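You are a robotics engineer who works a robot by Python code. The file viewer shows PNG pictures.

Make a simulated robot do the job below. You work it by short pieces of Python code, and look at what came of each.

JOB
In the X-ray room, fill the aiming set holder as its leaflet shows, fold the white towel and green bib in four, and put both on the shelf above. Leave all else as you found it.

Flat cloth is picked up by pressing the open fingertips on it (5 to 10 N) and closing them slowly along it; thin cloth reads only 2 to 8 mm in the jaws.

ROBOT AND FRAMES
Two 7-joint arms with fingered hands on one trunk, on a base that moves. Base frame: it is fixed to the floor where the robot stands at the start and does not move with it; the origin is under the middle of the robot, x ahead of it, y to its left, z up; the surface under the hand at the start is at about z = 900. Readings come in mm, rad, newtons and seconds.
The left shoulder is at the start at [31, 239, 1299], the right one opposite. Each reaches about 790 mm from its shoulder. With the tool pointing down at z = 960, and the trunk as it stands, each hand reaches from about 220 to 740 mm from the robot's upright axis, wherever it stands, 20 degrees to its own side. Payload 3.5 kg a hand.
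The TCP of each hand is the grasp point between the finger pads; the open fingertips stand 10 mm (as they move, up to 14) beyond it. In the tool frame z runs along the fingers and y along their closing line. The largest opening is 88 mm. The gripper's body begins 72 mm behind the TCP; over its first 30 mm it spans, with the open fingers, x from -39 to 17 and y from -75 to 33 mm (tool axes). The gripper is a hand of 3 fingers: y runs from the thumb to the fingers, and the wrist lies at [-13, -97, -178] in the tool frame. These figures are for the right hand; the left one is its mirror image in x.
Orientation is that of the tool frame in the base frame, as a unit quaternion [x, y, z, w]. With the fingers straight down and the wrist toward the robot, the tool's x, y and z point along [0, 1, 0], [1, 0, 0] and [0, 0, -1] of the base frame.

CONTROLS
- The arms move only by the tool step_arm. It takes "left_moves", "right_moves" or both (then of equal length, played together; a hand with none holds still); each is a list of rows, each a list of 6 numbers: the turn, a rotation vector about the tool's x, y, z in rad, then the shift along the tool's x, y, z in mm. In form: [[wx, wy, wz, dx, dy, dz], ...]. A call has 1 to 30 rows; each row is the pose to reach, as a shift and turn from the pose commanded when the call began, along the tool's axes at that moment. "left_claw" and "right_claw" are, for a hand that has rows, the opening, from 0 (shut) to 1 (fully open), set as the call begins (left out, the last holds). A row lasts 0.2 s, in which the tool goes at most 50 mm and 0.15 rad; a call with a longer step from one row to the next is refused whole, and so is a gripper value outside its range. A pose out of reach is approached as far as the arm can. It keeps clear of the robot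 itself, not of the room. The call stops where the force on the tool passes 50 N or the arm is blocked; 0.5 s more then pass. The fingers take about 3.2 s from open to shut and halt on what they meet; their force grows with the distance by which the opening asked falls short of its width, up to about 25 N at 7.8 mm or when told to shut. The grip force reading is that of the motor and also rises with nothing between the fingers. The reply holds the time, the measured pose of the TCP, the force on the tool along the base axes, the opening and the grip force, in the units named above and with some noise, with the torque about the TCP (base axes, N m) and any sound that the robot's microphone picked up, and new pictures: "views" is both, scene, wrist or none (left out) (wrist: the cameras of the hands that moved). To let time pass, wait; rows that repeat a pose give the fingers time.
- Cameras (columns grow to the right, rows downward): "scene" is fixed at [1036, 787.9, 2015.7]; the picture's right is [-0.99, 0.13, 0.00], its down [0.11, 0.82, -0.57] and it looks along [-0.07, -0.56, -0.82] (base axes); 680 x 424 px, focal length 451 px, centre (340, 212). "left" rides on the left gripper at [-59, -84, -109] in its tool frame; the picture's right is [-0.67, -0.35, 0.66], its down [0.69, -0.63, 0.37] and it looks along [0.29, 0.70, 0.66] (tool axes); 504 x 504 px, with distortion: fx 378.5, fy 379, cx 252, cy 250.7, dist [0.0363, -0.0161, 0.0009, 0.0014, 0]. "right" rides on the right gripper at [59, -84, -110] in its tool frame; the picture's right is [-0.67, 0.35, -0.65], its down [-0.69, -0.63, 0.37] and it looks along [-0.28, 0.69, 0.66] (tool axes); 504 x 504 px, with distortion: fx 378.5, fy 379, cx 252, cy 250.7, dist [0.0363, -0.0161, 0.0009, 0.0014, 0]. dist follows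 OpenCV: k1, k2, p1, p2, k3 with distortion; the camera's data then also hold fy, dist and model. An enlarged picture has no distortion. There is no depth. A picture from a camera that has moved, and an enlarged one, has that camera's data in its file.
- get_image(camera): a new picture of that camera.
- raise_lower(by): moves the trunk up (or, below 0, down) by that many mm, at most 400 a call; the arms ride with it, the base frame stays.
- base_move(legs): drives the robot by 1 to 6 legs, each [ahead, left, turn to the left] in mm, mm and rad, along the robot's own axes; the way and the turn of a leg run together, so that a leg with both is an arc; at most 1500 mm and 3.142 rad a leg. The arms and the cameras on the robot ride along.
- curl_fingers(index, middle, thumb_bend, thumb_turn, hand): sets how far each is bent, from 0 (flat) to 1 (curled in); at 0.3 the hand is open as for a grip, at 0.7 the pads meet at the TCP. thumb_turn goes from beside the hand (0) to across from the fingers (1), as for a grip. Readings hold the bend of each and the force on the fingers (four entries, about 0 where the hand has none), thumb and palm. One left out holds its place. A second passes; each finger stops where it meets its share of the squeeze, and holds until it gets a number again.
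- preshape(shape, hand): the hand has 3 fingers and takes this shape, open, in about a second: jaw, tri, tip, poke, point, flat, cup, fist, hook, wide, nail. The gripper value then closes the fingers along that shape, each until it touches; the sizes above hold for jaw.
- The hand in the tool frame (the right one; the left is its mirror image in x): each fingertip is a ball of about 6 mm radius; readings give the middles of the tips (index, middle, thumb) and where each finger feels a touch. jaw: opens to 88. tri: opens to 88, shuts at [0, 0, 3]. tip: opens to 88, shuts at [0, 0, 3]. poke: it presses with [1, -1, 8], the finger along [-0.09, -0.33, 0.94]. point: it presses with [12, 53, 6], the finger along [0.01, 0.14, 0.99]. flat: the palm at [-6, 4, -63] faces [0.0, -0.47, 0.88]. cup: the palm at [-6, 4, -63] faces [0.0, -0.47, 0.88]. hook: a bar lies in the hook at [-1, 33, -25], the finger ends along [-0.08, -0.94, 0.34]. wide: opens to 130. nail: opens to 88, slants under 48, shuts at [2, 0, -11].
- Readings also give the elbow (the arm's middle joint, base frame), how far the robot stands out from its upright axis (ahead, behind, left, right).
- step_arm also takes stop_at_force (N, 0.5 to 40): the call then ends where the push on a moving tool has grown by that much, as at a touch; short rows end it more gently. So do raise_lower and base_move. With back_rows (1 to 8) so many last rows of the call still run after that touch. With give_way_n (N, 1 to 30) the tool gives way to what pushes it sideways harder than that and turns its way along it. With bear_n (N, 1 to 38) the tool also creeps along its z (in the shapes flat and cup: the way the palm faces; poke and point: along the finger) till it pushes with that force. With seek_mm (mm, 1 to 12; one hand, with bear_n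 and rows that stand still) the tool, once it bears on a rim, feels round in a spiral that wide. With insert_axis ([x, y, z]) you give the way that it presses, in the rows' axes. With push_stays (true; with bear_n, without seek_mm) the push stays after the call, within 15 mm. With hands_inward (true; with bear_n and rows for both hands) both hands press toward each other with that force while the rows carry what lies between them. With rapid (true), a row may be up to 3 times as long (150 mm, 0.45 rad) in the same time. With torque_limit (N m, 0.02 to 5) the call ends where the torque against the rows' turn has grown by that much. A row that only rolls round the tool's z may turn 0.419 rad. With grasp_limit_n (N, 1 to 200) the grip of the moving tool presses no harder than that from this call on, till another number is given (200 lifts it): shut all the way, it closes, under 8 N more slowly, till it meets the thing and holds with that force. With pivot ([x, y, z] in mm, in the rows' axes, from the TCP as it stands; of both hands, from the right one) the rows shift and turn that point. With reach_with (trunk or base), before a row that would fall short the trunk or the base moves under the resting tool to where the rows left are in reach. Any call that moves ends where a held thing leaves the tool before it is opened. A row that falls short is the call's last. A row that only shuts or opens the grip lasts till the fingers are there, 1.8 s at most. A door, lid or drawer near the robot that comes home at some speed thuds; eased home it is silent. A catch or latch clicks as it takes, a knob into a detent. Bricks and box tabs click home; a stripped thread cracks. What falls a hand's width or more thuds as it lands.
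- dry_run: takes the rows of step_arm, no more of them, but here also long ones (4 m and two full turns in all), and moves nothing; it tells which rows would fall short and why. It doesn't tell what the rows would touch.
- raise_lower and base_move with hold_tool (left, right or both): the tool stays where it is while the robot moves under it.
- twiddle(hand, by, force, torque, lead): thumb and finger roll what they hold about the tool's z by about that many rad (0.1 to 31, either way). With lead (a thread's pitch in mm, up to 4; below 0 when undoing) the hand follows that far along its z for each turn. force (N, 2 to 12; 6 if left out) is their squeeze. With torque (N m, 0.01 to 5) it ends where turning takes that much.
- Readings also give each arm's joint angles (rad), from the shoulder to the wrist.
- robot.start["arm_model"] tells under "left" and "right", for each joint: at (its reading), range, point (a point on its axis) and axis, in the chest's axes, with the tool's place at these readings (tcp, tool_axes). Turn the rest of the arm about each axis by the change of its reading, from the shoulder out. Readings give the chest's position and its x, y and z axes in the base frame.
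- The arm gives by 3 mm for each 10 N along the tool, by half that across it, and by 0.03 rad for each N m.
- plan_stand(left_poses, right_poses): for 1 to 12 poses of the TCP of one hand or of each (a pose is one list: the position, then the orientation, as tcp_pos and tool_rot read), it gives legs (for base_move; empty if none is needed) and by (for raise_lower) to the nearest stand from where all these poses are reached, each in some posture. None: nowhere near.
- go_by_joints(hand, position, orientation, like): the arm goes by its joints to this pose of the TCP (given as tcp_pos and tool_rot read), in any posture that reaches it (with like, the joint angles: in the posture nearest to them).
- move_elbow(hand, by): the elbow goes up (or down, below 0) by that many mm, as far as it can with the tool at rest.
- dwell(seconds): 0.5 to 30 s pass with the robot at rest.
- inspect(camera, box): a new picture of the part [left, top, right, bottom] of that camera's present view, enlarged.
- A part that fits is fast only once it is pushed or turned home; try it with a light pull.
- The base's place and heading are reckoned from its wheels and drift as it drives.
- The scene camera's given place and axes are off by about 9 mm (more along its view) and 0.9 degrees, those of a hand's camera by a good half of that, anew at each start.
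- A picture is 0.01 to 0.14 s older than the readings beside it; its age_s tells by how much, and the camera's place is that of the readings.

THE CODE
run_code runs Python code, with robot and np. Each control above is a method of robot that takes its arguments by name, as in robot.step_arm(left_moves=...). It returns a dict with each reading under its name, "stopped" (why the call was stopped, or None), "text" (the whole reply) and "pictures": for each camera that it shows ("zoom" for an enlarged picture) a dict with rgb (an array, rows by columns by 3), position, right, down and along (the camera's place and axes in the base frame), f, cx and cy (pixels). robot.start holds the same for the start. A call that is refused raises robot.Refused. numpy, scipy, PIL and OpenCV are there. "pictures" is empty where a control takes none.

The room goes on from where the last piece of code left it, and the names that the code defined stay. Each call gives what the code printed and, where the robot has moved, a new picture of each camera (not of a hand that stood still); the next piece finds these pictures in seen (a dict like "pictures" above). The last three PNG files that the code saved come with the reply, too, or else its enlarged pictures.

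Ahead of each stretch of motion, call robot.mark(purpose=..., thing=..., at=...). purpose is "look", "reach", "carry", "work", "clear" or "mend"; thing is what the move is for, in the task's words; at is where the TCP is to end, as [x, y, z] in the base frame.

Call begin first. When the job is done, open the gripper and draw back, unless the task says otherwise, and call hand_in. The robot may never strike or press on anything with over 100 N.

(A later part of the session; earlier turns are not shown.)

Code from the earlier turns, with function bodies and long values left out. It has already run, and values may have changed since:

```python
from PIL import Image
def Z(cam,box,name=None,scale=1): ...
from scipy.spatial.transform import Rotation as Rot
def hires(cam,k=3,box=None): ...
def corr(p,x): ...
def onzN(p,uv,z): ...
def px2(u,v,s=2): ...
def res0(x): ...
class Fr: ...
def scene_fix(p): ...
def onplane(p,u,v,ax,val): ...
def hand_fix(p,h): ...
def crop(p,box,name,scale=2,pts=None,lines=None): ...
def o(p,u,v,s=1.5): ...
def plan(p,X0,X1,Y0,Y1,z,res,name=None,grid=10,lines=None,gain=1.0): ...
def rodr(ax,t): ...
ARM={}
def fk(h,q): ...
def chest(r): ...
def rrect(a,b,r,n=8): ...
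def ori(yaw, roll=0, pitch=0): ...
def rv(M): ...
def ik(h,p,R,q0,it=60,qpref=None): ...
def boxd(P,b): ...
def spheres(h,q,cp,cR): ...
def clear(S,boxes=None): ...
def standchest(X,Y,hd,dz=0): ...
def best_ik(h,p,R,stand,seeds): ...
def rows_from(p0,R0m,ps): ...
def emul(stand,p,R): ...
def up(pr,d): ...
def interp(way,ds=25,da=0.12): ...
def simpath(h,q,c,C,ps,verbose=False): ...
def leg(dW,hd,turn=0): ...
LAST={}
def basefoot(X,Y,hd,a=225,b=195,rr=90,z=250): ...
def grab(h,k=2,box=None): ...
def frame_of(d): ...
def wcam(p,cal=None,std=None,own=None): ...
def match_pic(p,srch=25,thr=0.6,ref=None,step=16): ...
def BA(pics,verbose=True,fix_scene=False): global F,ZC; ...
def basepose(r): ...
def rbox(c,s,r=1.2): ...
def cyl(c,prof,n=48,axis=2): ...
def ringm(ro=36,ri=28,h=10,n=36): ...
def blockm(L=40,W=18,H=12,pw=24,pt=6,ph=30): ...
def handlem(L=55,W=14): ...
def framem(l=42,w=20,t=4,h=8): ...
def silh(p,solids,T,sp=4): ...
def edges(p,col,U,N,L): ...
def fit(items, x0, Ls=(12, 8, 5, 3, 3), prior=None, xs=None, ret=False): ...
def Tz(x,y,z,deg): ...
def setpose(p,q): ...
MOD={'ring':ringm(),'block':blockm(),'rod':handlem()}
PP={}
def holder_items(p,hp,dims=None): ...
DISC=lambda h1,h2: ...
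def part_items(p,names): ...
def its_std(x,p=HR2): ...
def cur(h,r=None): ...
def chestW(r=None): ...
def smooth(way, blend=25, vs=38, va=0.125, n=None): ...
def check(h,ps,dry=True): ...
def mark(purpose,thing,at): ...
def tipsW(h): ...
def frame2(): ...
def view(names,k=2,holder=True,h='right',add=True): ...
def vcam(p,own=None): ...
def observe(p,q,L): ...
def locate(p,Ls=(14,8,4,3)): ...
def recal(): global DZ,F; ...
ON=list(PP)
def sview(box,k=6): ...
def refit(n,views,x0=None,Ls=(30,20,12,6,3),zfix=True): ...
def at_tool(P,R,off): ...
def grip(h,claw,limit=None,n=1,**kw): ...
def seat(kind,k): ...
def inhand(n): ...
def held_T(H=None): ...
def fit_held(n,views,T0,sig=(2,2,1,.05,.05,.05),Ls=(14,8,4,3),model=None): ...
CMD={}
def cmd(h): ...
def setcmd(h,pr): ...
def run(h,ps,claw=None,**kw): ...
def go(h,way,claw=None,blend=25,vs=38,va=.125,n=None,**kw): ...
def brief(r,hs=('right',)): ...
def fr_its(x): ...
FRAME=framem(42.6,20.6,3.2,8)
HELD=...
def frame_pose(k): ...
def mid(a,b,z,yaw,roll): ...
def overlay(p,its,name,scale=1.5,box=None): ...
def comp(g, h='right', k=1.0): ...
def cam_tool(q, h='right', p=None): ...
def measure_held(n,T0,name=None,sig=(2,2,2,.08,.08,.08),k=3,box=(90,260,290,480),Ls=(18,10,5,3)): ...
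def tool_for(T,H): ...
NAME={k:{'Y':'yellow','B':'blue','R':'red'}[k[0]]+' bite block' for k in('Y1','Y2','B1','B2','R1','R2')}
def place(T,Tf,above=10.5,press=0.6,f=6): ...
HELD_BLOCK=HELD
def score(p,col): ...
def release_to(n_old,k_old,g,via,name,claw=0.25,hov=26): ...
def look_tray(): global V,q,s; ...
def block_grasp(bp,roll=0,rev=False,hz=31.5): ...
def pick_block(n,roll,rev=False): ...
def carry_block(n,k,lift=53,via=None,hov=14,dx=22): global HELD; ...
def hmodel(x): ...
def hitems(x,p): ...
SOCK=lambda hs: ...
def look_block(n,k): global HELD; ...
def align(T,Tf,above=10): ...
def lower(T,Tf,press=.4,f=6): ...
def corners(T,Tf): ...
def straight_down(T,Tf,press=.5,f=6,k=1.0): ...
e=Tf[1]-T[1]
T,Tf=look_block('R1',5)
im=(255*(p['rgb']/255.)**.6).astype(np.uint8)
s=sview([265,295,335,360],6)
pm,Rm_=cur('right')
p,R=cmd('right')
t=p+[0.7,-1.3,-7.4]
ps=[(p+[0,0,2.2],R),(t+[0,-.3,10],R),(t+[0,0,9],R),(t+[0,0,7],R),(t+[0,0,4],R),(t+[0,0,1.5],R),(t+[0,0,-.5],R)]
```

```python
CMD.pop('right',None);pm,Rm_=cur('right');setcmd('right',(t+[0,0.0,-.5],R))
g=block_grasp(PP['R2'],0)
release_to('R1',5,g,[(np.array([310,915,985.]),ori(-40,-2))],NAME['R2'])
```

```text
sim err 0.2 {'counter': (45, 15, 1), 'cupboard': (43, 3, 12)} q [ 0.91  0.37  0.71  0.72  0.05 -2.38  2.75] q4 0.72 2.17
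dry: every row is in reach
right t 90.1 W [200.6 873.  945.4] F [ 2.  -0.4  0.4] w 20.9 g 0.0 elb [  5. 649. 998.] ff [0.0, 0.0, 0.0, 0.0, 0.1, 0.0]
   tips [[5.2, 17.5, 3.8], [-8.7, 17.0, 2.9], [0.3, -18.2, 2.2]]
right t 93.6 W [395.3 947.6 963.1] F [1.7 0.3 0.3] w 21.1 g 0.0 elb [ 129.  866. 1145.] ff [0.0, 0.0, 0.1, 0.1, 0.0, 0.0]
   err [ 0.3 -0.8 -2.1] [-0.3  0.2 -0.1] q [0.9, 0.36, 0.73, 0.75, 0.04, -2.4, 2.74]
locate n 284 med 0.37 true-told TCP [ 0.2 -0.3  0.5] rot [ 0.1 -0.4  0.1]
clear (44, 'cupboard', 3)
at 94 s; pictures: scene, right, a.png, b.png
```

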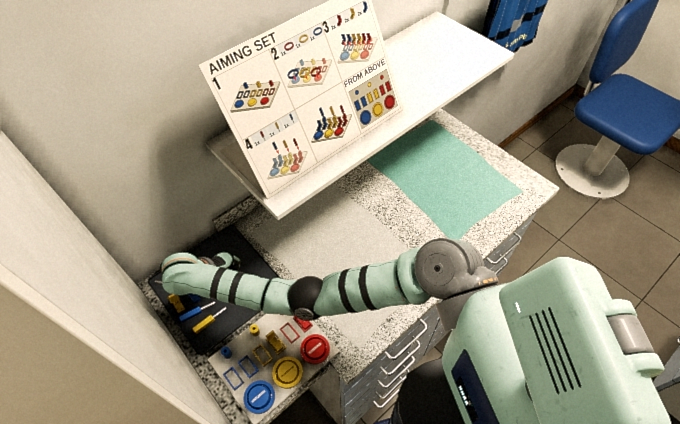

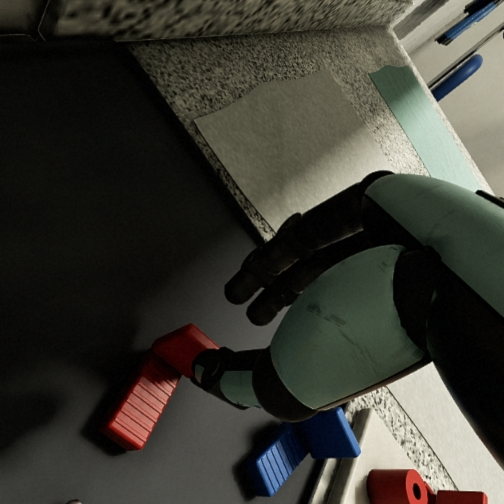

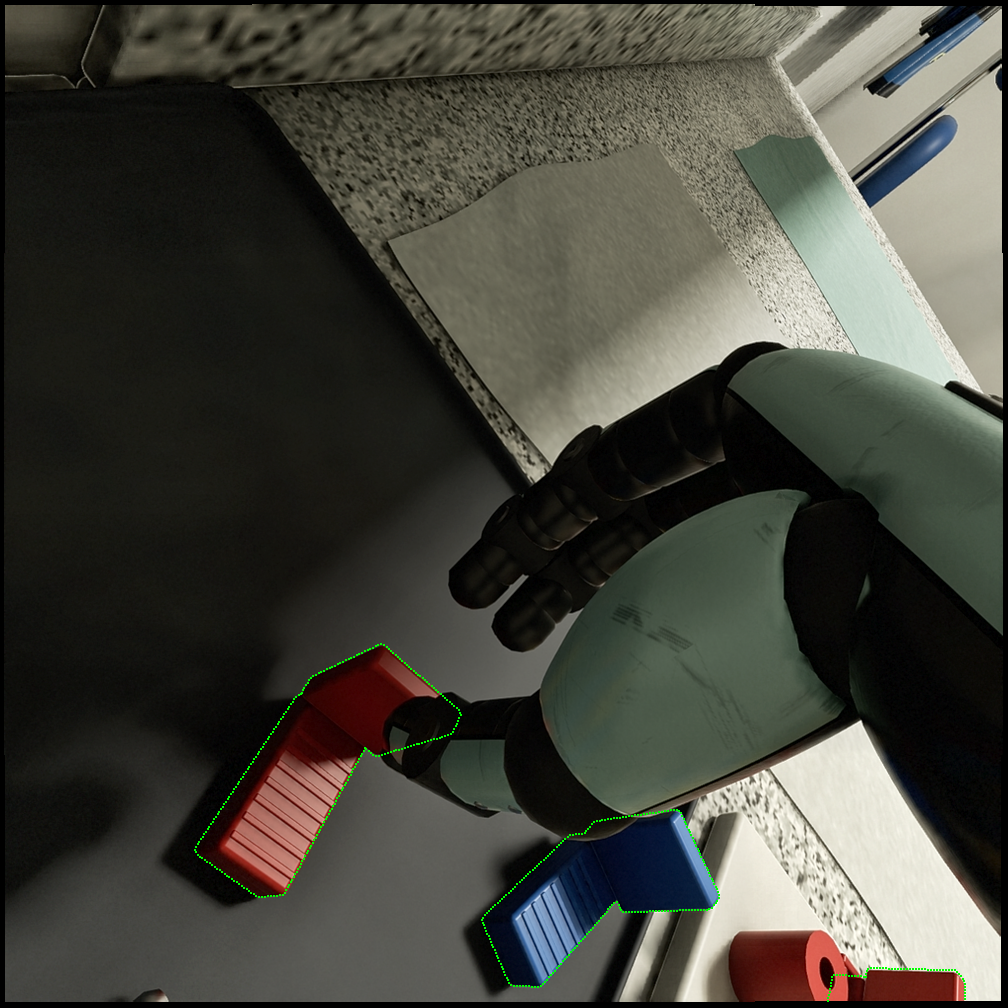

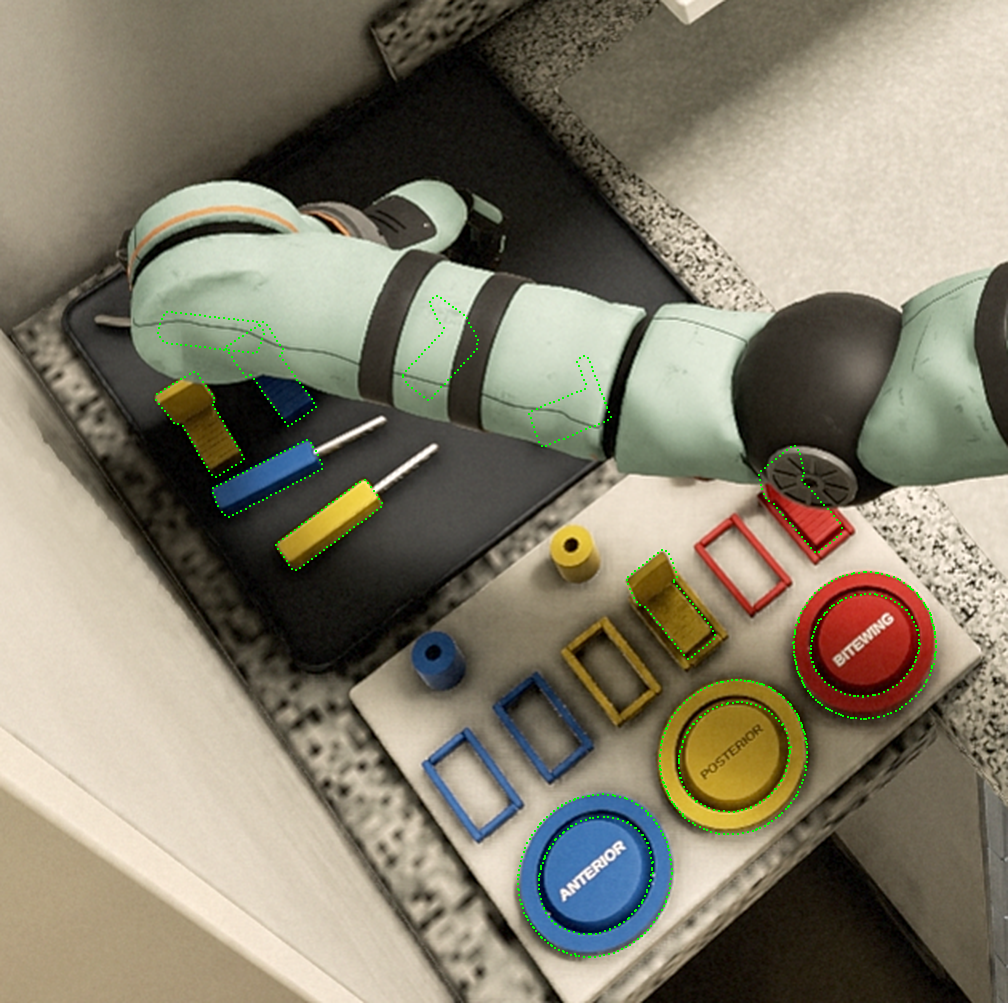

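```python
p,R=cmd('right');setcmd('right',(p+[0,-.8,-.9],R))
def carry_block(n,k,lift=53,via=None,hov=15,dx=15,tilt=7):
    global HELD
    HELD=measure_held(n,Tz(*PP[n]),'c.png',sig=(3,3,1,.1,.1,.15),Ls=(50,30,18,10,5,3))
    Tf=Tz(*frame_pose(k));Tt=(Rot.from_euler('xy',[tilt,-2],degrees=True).as_matrix()@Tf[0],Tf[1]+[1,1.2,0])
    f=tool_for(Tt,HELD);p,R=cmd('right')
    way=[(p+[0,0,lift],R)]+(via or [])+[(f[0]+[75,0,50],f[1]),(f[0]+[dx,0,47],f[1]),up(f,hov)]
    ps=smooth([cmd('right')]+way,blend=14,vs=32)
    if check('right',ps)>8:
        ON.remove(n);mark('carry',NAME[n],f[0]);run('right',ps);return True
if pick_block('R2',0):
    if carry_block('R2',4): T,Tf=look_block('R2',4);corners(T,Tf)
```

```text
right t 94.8 W [394.5 947.8 939.2] F [2.1 0.9 2.3] w 21.1 g 0.1 elb [ 132.  862. 1143.] ff [0.1, 0.1, 0.0, 0.0, 0.0, 0.0]
   err [-0.4 -0.7 -0.8] [-0.4  0.1 -0.3] q [0.88, 0.37, 0.7, 0.68, 0.03, -2.31, 2.74]
right t 96.4 W [394.4 947.7 939.2] F [2.  0.9 2.5] w 1.4 g 10.2 elb [ 132.  862. 1143.] ff [6.1, 3.3, 0.0, 0.1, 9.5, 0.0]
   tips [[4.7, 6.5, 3.9], [-9.1, 6.7, 2.0], [-0.3, -7.3, 2.2]]
[[5.4, 3.0, 3.7], [-8.7, 3.3, 2.8], [-0.1, -2.6, 2.4]]
held R2 shift [-0.1 -0.5  0.9] rot [ 3.2  0.9 -2. ] ([264], 0.22)
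sim err 0.3 {'cupboard': (44, 3, 0), 'counter': (49, 15, 15)} q [-0.1   0.27 -0.02  2.26  0.36 -2.11  1.81] q4 0.71 2.28
dry: every row is in reach
right t 100.8 W [198.4 909.4 962.2] F [1.1 0.7 0.7] w 1.4 g 10.3 elb [  -1.  630. 1000.] ff [7.0, 2.9, 0.1, 0.1, 9.9, 0.1]
   err [-0.5 -0.6  0.2] [-0.2  0.3 -0.4] q [-0.1, 0.22, 0.01, 2.27, 0.32, -2.1, 1.75]
locate n 695 med 0.62 true-told TCP [ 0.4 -0.2 -0.6] rot [ 0.1 -0.1  0.1]
held R2 shift [ 0.1  0.5 -0.5] rot [ 1.4 -0.7  3.2] ([250], 0.18)
block [183.8 912.3 925.9] target [183.  911.4 911.8] rot [ 8.4 -2.3  3. ]
corners [ 20.3  10.8  16.3  21.3  -7.   13.7 -19.6   8.8  14.6 -18.6  -9.   12. ] margin -0.49
at 101 s; pictures: scene, right, c.png, b.png, a.png
```

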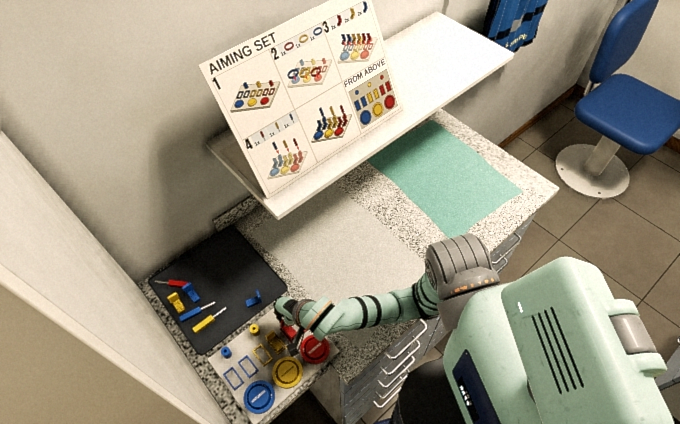

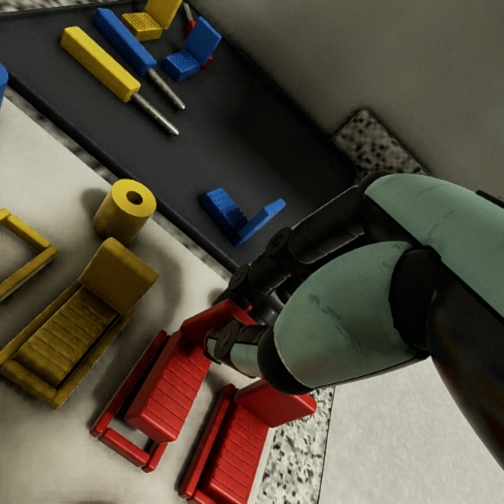

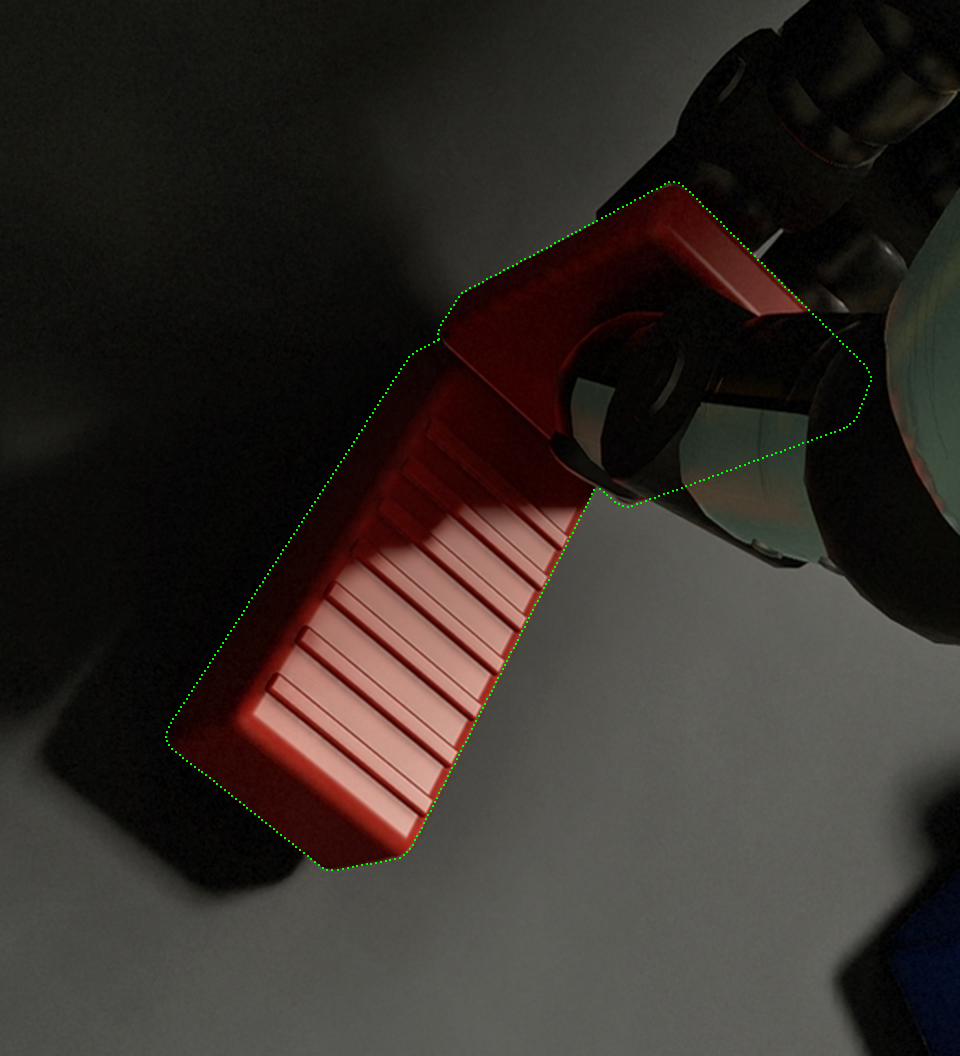

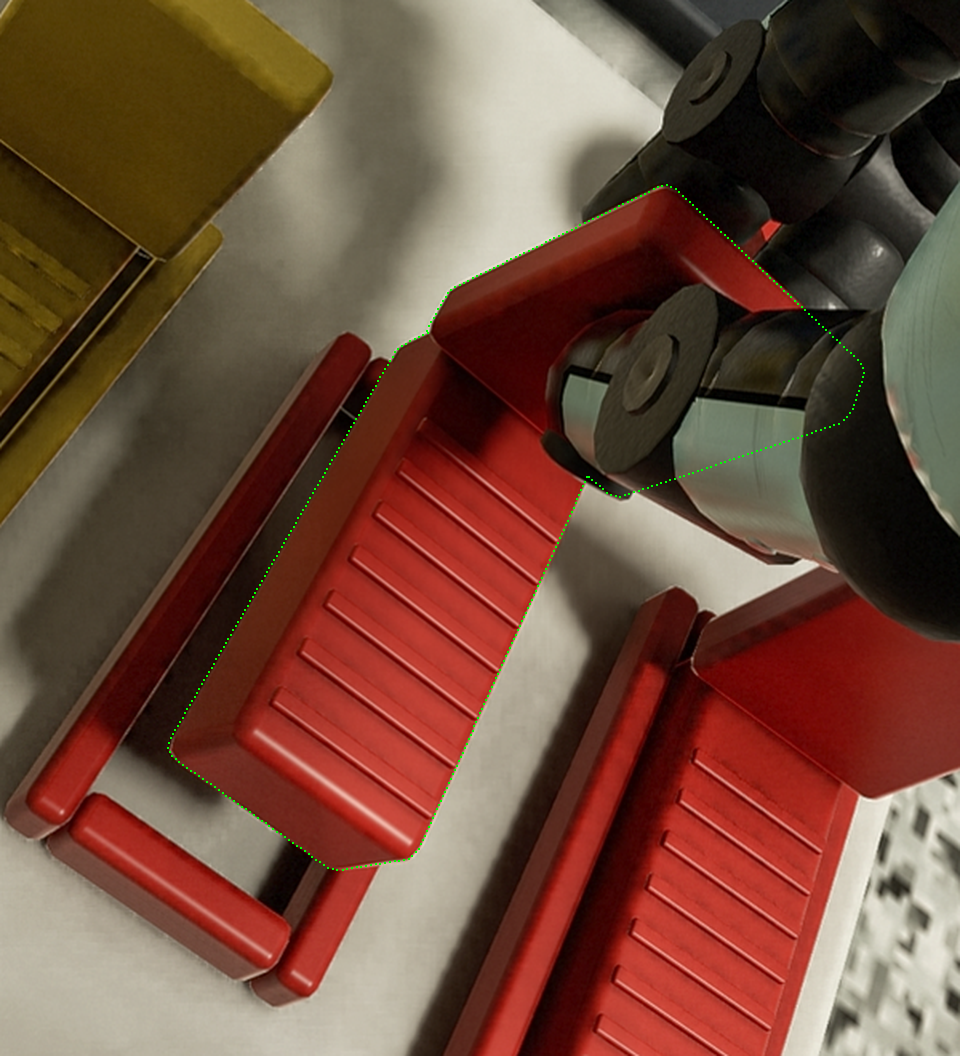

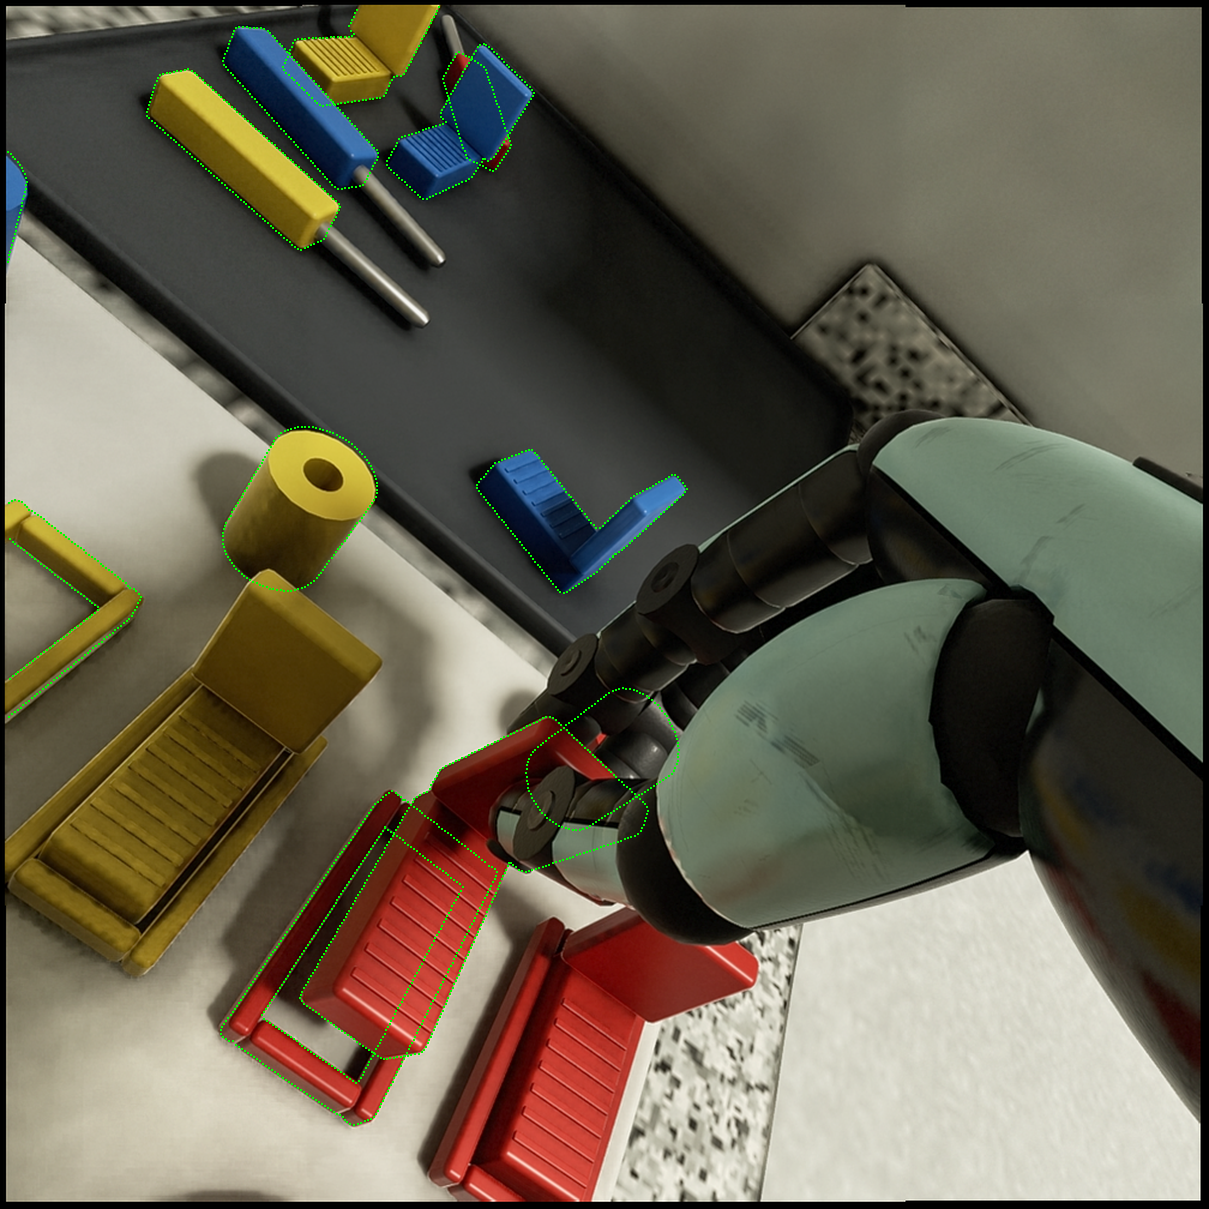

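```python
def tilt_in(T,Tf,f=7,sg=1):
    pc,Rc=cmd('right');ps=[]
    for x_,y_,z_,ro in [(0,1.2,12.5,8),(0,1.2,11,8),(0,1.2,9.3,8),(0,.8,7.8,8),(0,-.6,7.2,8),(0,-1,6.2,7),(0,-.5,4,4),(0,0,1.5,1),(0,0,-.4,0)]:
        Rb=Tf[0]@Rot.from_euler('x',ro*sg,degrees=True).as_matrix();tb=Tf[1]+Tf[0]@[x_,y_*sg,z_]
        dR=Rb@T[0].T;ps.append((tb+dR@(pc-T[1]),dR@Rc))
    r=run('right',ps,stop_at_force=f);d=cur('right')[0]-ps[-1][0];Z('right',[90,240,310,480],'c.png',1.5);return d[2]<2.2
ok=tilt_in(T,Tf);print(ok)
if ok:
    p,R=cmd('right');c,C=chestW();q0=np.array(LAST['r']['right_joint angles'])
    for n,k,roll,rev in [('B2',0,22,False),('B2',1,10,False),('B2',1,16,False),('B2',1,-20,True),('B2',1,-14,True)]:
        g=block_grasp(PP[n],roll,rev);f=block_grasp(frame_pose(k),roll,rev)
        y1=PP[n][3]+180*rev;y2=180*rev
        way=[(p,R),(p+[0,0,30],R),mid((p,R),g,980,y1/2,roll),up(g,26),g,up(g,44),mid(g,f,995,(y1+y2)/2,roll),up(f,47),f]
        ps=smooth(way);q,e,w,Q=simpath('right',q0,c,C,ps)
        m=np.minimum(Q-ARM['right']['rng'][:,0],ARM['right']['rng'][:,1]-Q).min(0)
        with np.printoptions(precision=2): print(n,roll,rev,e,w,'margins',m)
        print(robot.dry_run(right_moves=rows_from(p,R,way[1:]))['text'].split('\n')[0])
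```

```text
right t 102.9 W [198.8 913.3 946.8] F [ 1.9 -0.7  2. ] w 1.4 g 10.4 elb [  1. 662. 997.] ff [6.9, 3.1, 0.0, 0.0, 9.9, 0.1]
   err [-0.6 -0.2 -0. ] [-0.   0.2 -0.2] q [-0.0, 0.18, 0.0, 2.15, 0.35, -2.28, 1.8]
True
B2 22 False 0.4 {'counter': (44, 15, 2), 'cupboard': (19, 4, 30)} margins [1.17 0.06 1.27 0.33 2.   0.41 0.05]
every row is in reach
B2 10 False 0.3 {'counter': (44, 15, 1), 'cupboard': (25, 4, 27)} margins [1.17 0.08 1.24 0.34 2.21 0.29 0.08]
every row is in reach
B2 16 False 0.3 {'counter': (44, 15, 1), 'cupboard': (37, 4, 27)} margins [1.17 0.06 1.28 0.33 2.13 0.34 0.06]
every row is in reach
B2 -20 True 0.3 {'counter': (44, 15, 0), 'shelf': (0, 22, 21), 'leaflet': (45, 21, 23)} margins [1.05 0.57 2.11 0.32 0.57 0.5  1.22]
right hand would fall short: row 7, 8 (row 7: joint 3, 7 at its end (1 is at the shoulder); short by 16.0 mm and 0.995 rad; another posture of the arm reaches the last pose; with reach_with the robot looks for a place from which the rows are in reach)
B2 -14 True 0.3 {'counter': (44, 15, 0), 'shelf': (-2, 3, 16), 'leaflet': (43, 3, 17)} margins [1.05 0.57 2.17 0.31 0.57 0.51 1.22]
right hand would fall short: row 7, 8 (row 7: joint 3, 7 at its end (1 is at the shoulder); short by 17.0 mm and 1.117 rad; another posture of the arm reaches the last pose; with reach_with the robot looks for a place from which the rows are in reach)
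at 103 s; pictures: scene, right, c.png
```

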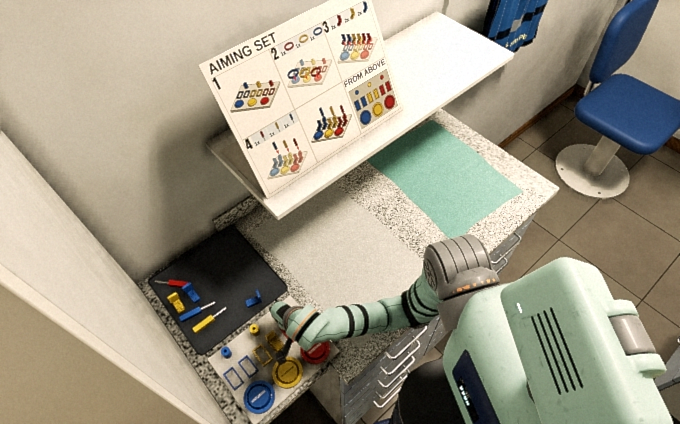

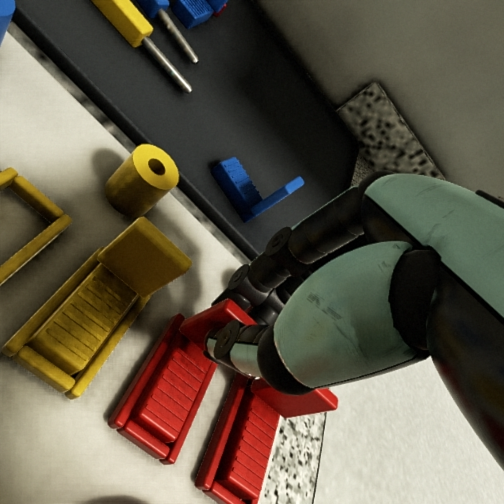

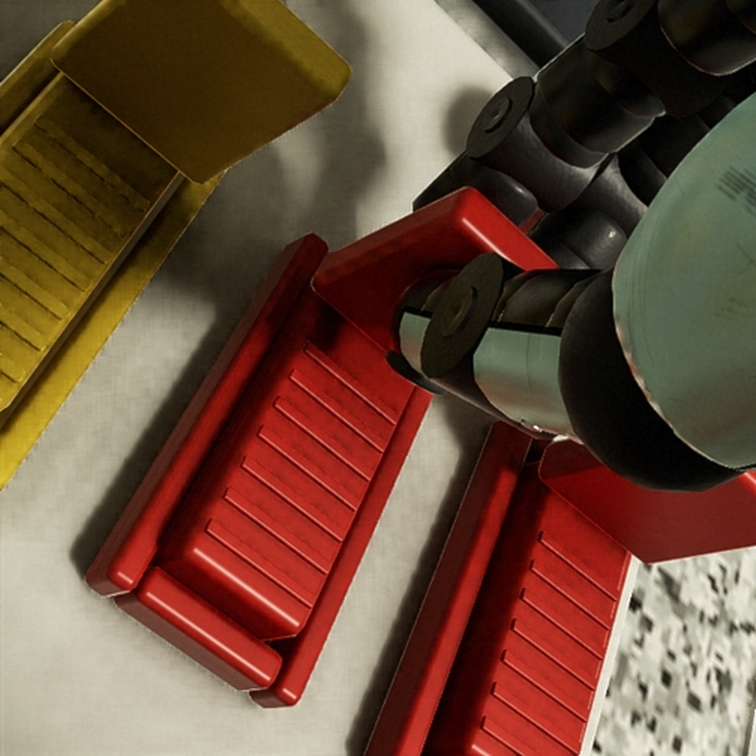

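```python
g=block_grasp(PP['B1'],23)
release_to('R2',4,g,[(np.array([330,985,988.]),ori(0,16))],NAME['B1'],hov=28)
```

```text
sim err 0.3 {'counter': (44, 15, 0)} q [ 0.51  0.63  0.17  1.13  0.53 -1.27  1.44] q4 1.13 2.17
dry: every row is in reach
right t 104.5 W [198.8 913.1 946.8] F [ 1.8 -0.8  2.1] w 18.5 g 0.1 elb [  1. 662. 997.] ff [0.0, 0.0, 0.0, 0.0, 0.0, 0.0]
   tips [[6.1, 16.7, 4.3], [-9.4, 16.3, 3.2], [-0.5, -16.8, 3.0]]
right t 107.6 W [ 452.1 1040.1  966.1] F [ 2.8 -0.3 -0.5] w 18.5 g 0.1 elb [ 161.  747. 1096.] ff [0.0, 0.0, 0.0, 0.1, 0.0, 0.0]
   err [-0.1 -0.6 -1.8] [-0.   0.2 -0. ] q [0.5, 0.61, 0.19, 1.16, 0.52, -1.29, 1.43]
locate n 388 med 0.62 true-told TCP [-0.  -0.3 -0. ] rot [ 0.1 -0.1 -0.1]
clear (63, 'cupboard', 4)
at 108 s; pictures: scene, right, a.png, b.png
```

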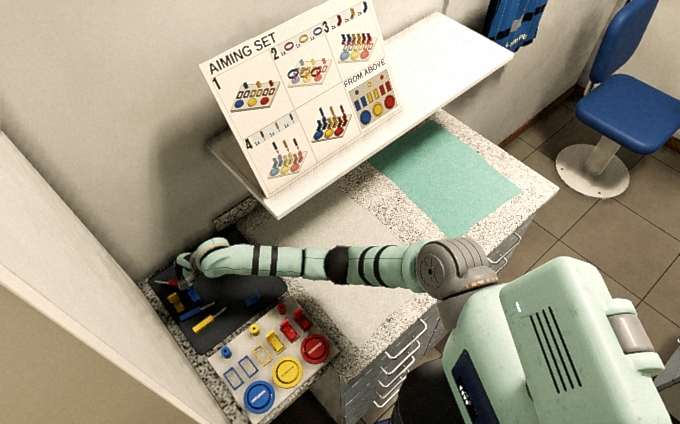

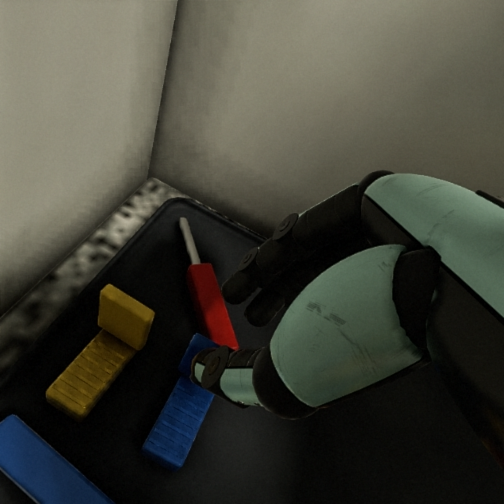

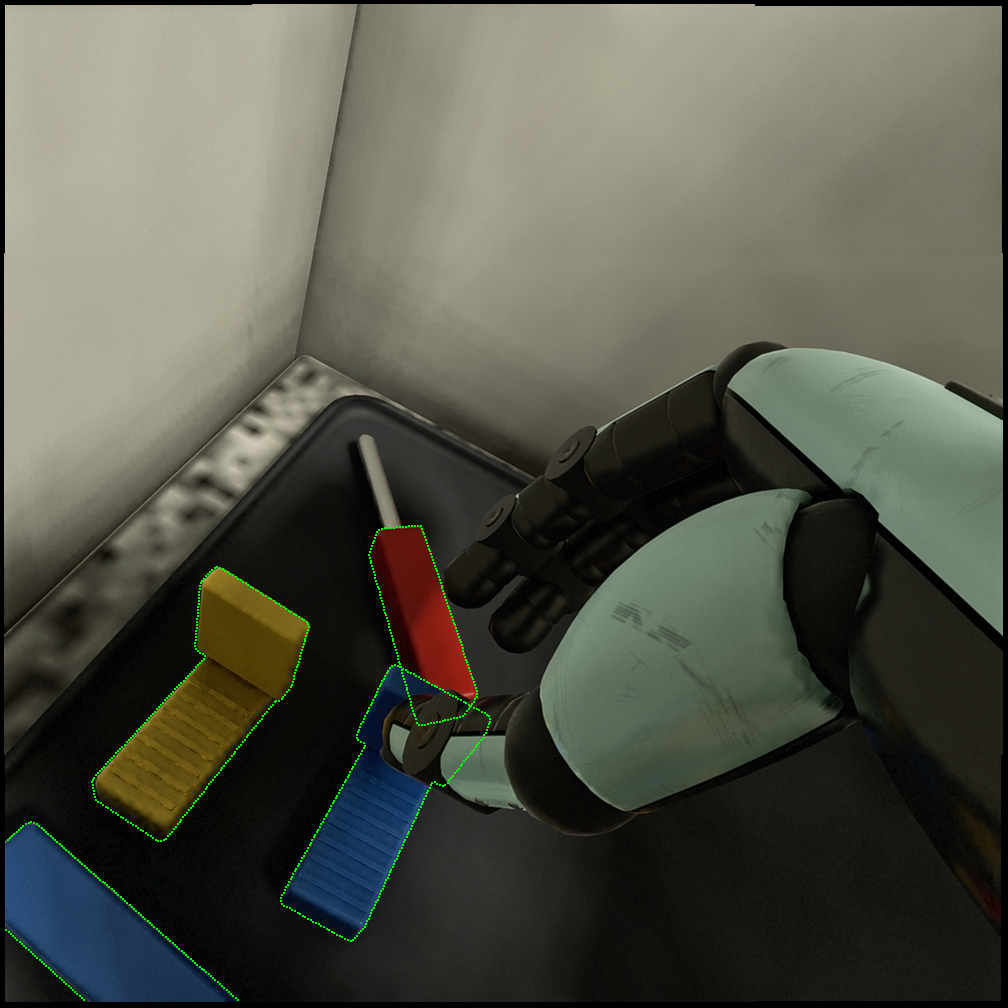

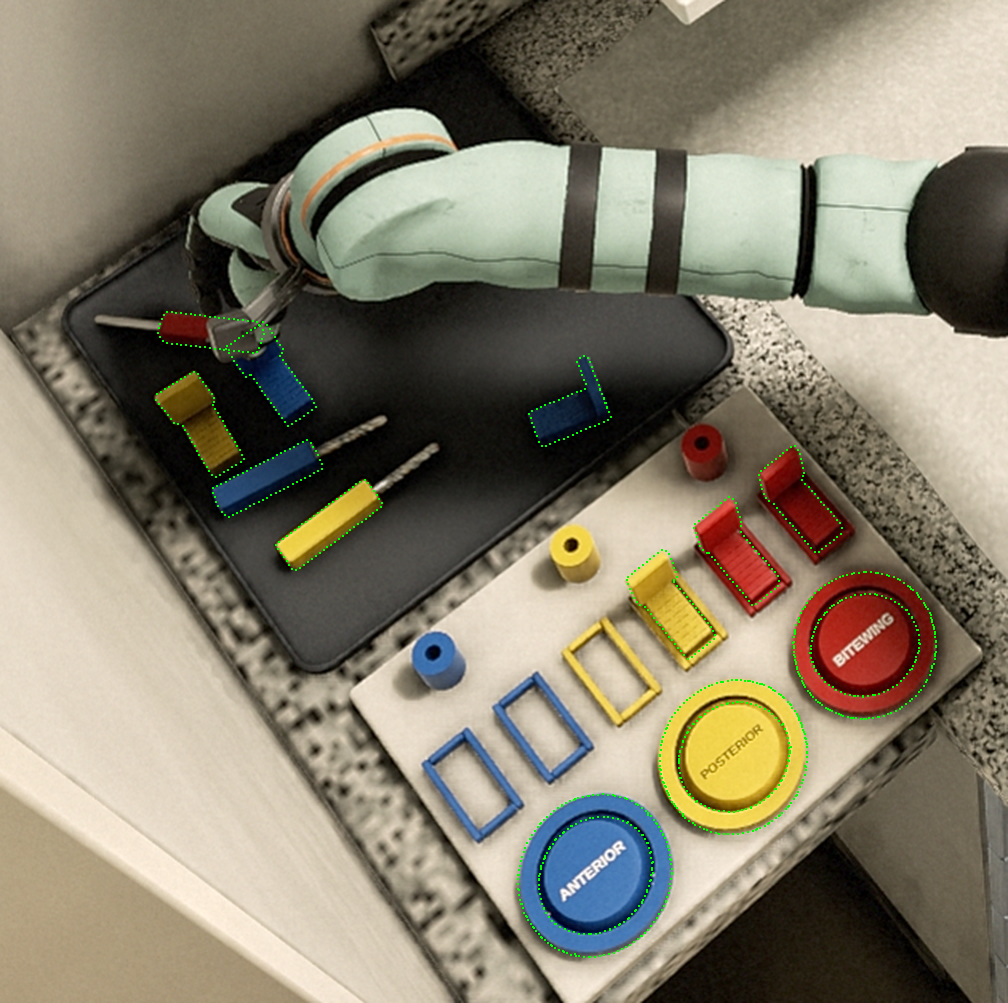

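```python
def final_clear(k):
    f=tool_for(Tz(*frame_pose(k)),HELD);return check('right',[f],dry=False)
if pick_block('B1',23):
    if carry_block('B1',0,lift=50): T,Tf=look_block('B1',0);corners(T,Tf);final_clear(0)
```

```text
right t 109.0 W [ 452.2 1039.8  939.7] F [ 3.6 -0.4  1.2] w 18.5 g 0.0 elb [ 158.  747. 1092.] ff [0.0, 0.0, 0.1, 0.1, 0.0, 0.0]
   err [-0.2 -1.3 -1.4] [-0.   0.4 -0.1] q [0.49, 0.6, 0.17, 1.09, 0.48, -1.19, 1.41]
right t 110.1 W [ 452.1 1040.3  939.9] F [ 3.4 -0.6  1.3] w 0.0 g 9.9 elb [ 158.  748. 1093.] ff [3.9, 1.4, 0.1, 0.1, 5.5, 0.1]
   tips [[5.3, 5.1, 3.7], [-10.4, 7.0, 3.3], [-0.2, -9.2, 4.2]]
[[5.3, 1.2, 3.6], [-10.3, 1.9, 4.1], [-0.1, -5.1, 4.4]]
held B1 shift [-0.3 -0.7 -1.9] rot [-0.3 -0.1  3.1] ([250], 0.36)
sim err 0.2 {'cupboard': (39, 4, 8), 'counter': (52, 15, 11)} q [ 0.19  0.15 -0.05  1.89  0.14 -1.67  1.93] q4 1.1 1.91
dry: every row is in reach
right t 113.5 W [ 200.5 1075.4  963.3] F [ 3.5  1.6 -1. ] w 0.0 g 10.1 elb [  31.  717. 1008.] ff [8.3, 3.7, 0.1, 0.1, 11.9, 0.0]
   err [-0.1 -0.2 -0.6] [ 0.1  0.3 -0.2] q [0.19, 0.22, -0.1, 1.9, 0.2, -1.71, 2.02]
locate n 667 med 0.48 true-told TCP [-0.3 -0.1  0.6] rot [ 0.   0.1 -0.1]
held B1 shift [ 1.2  0.2 -0.2] rot [ 1.2 -0.   4.5] ([217], 0.2)
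block [ 184.2 1080.7  926.6] target [ 182.7 1079.3  911.8] rot [ 8.4 -1.4  4.3]
corners [ 20.8  11.7  16.7  22.2  -6.1  14.1 -19.1   8.7  15.5 -17.7  -9.   12.9] margin -1.35
sim err 0.1 {'cupboard': (9, 4, 0), 'counter': (60, 15, 0)} q [ 0.28  0.14 -0.07  1.77  0.18 -1.88  2.05] q4 1.77 1.77
at 114 s; pictures: scene, right, c.png, b.png, a.png
```

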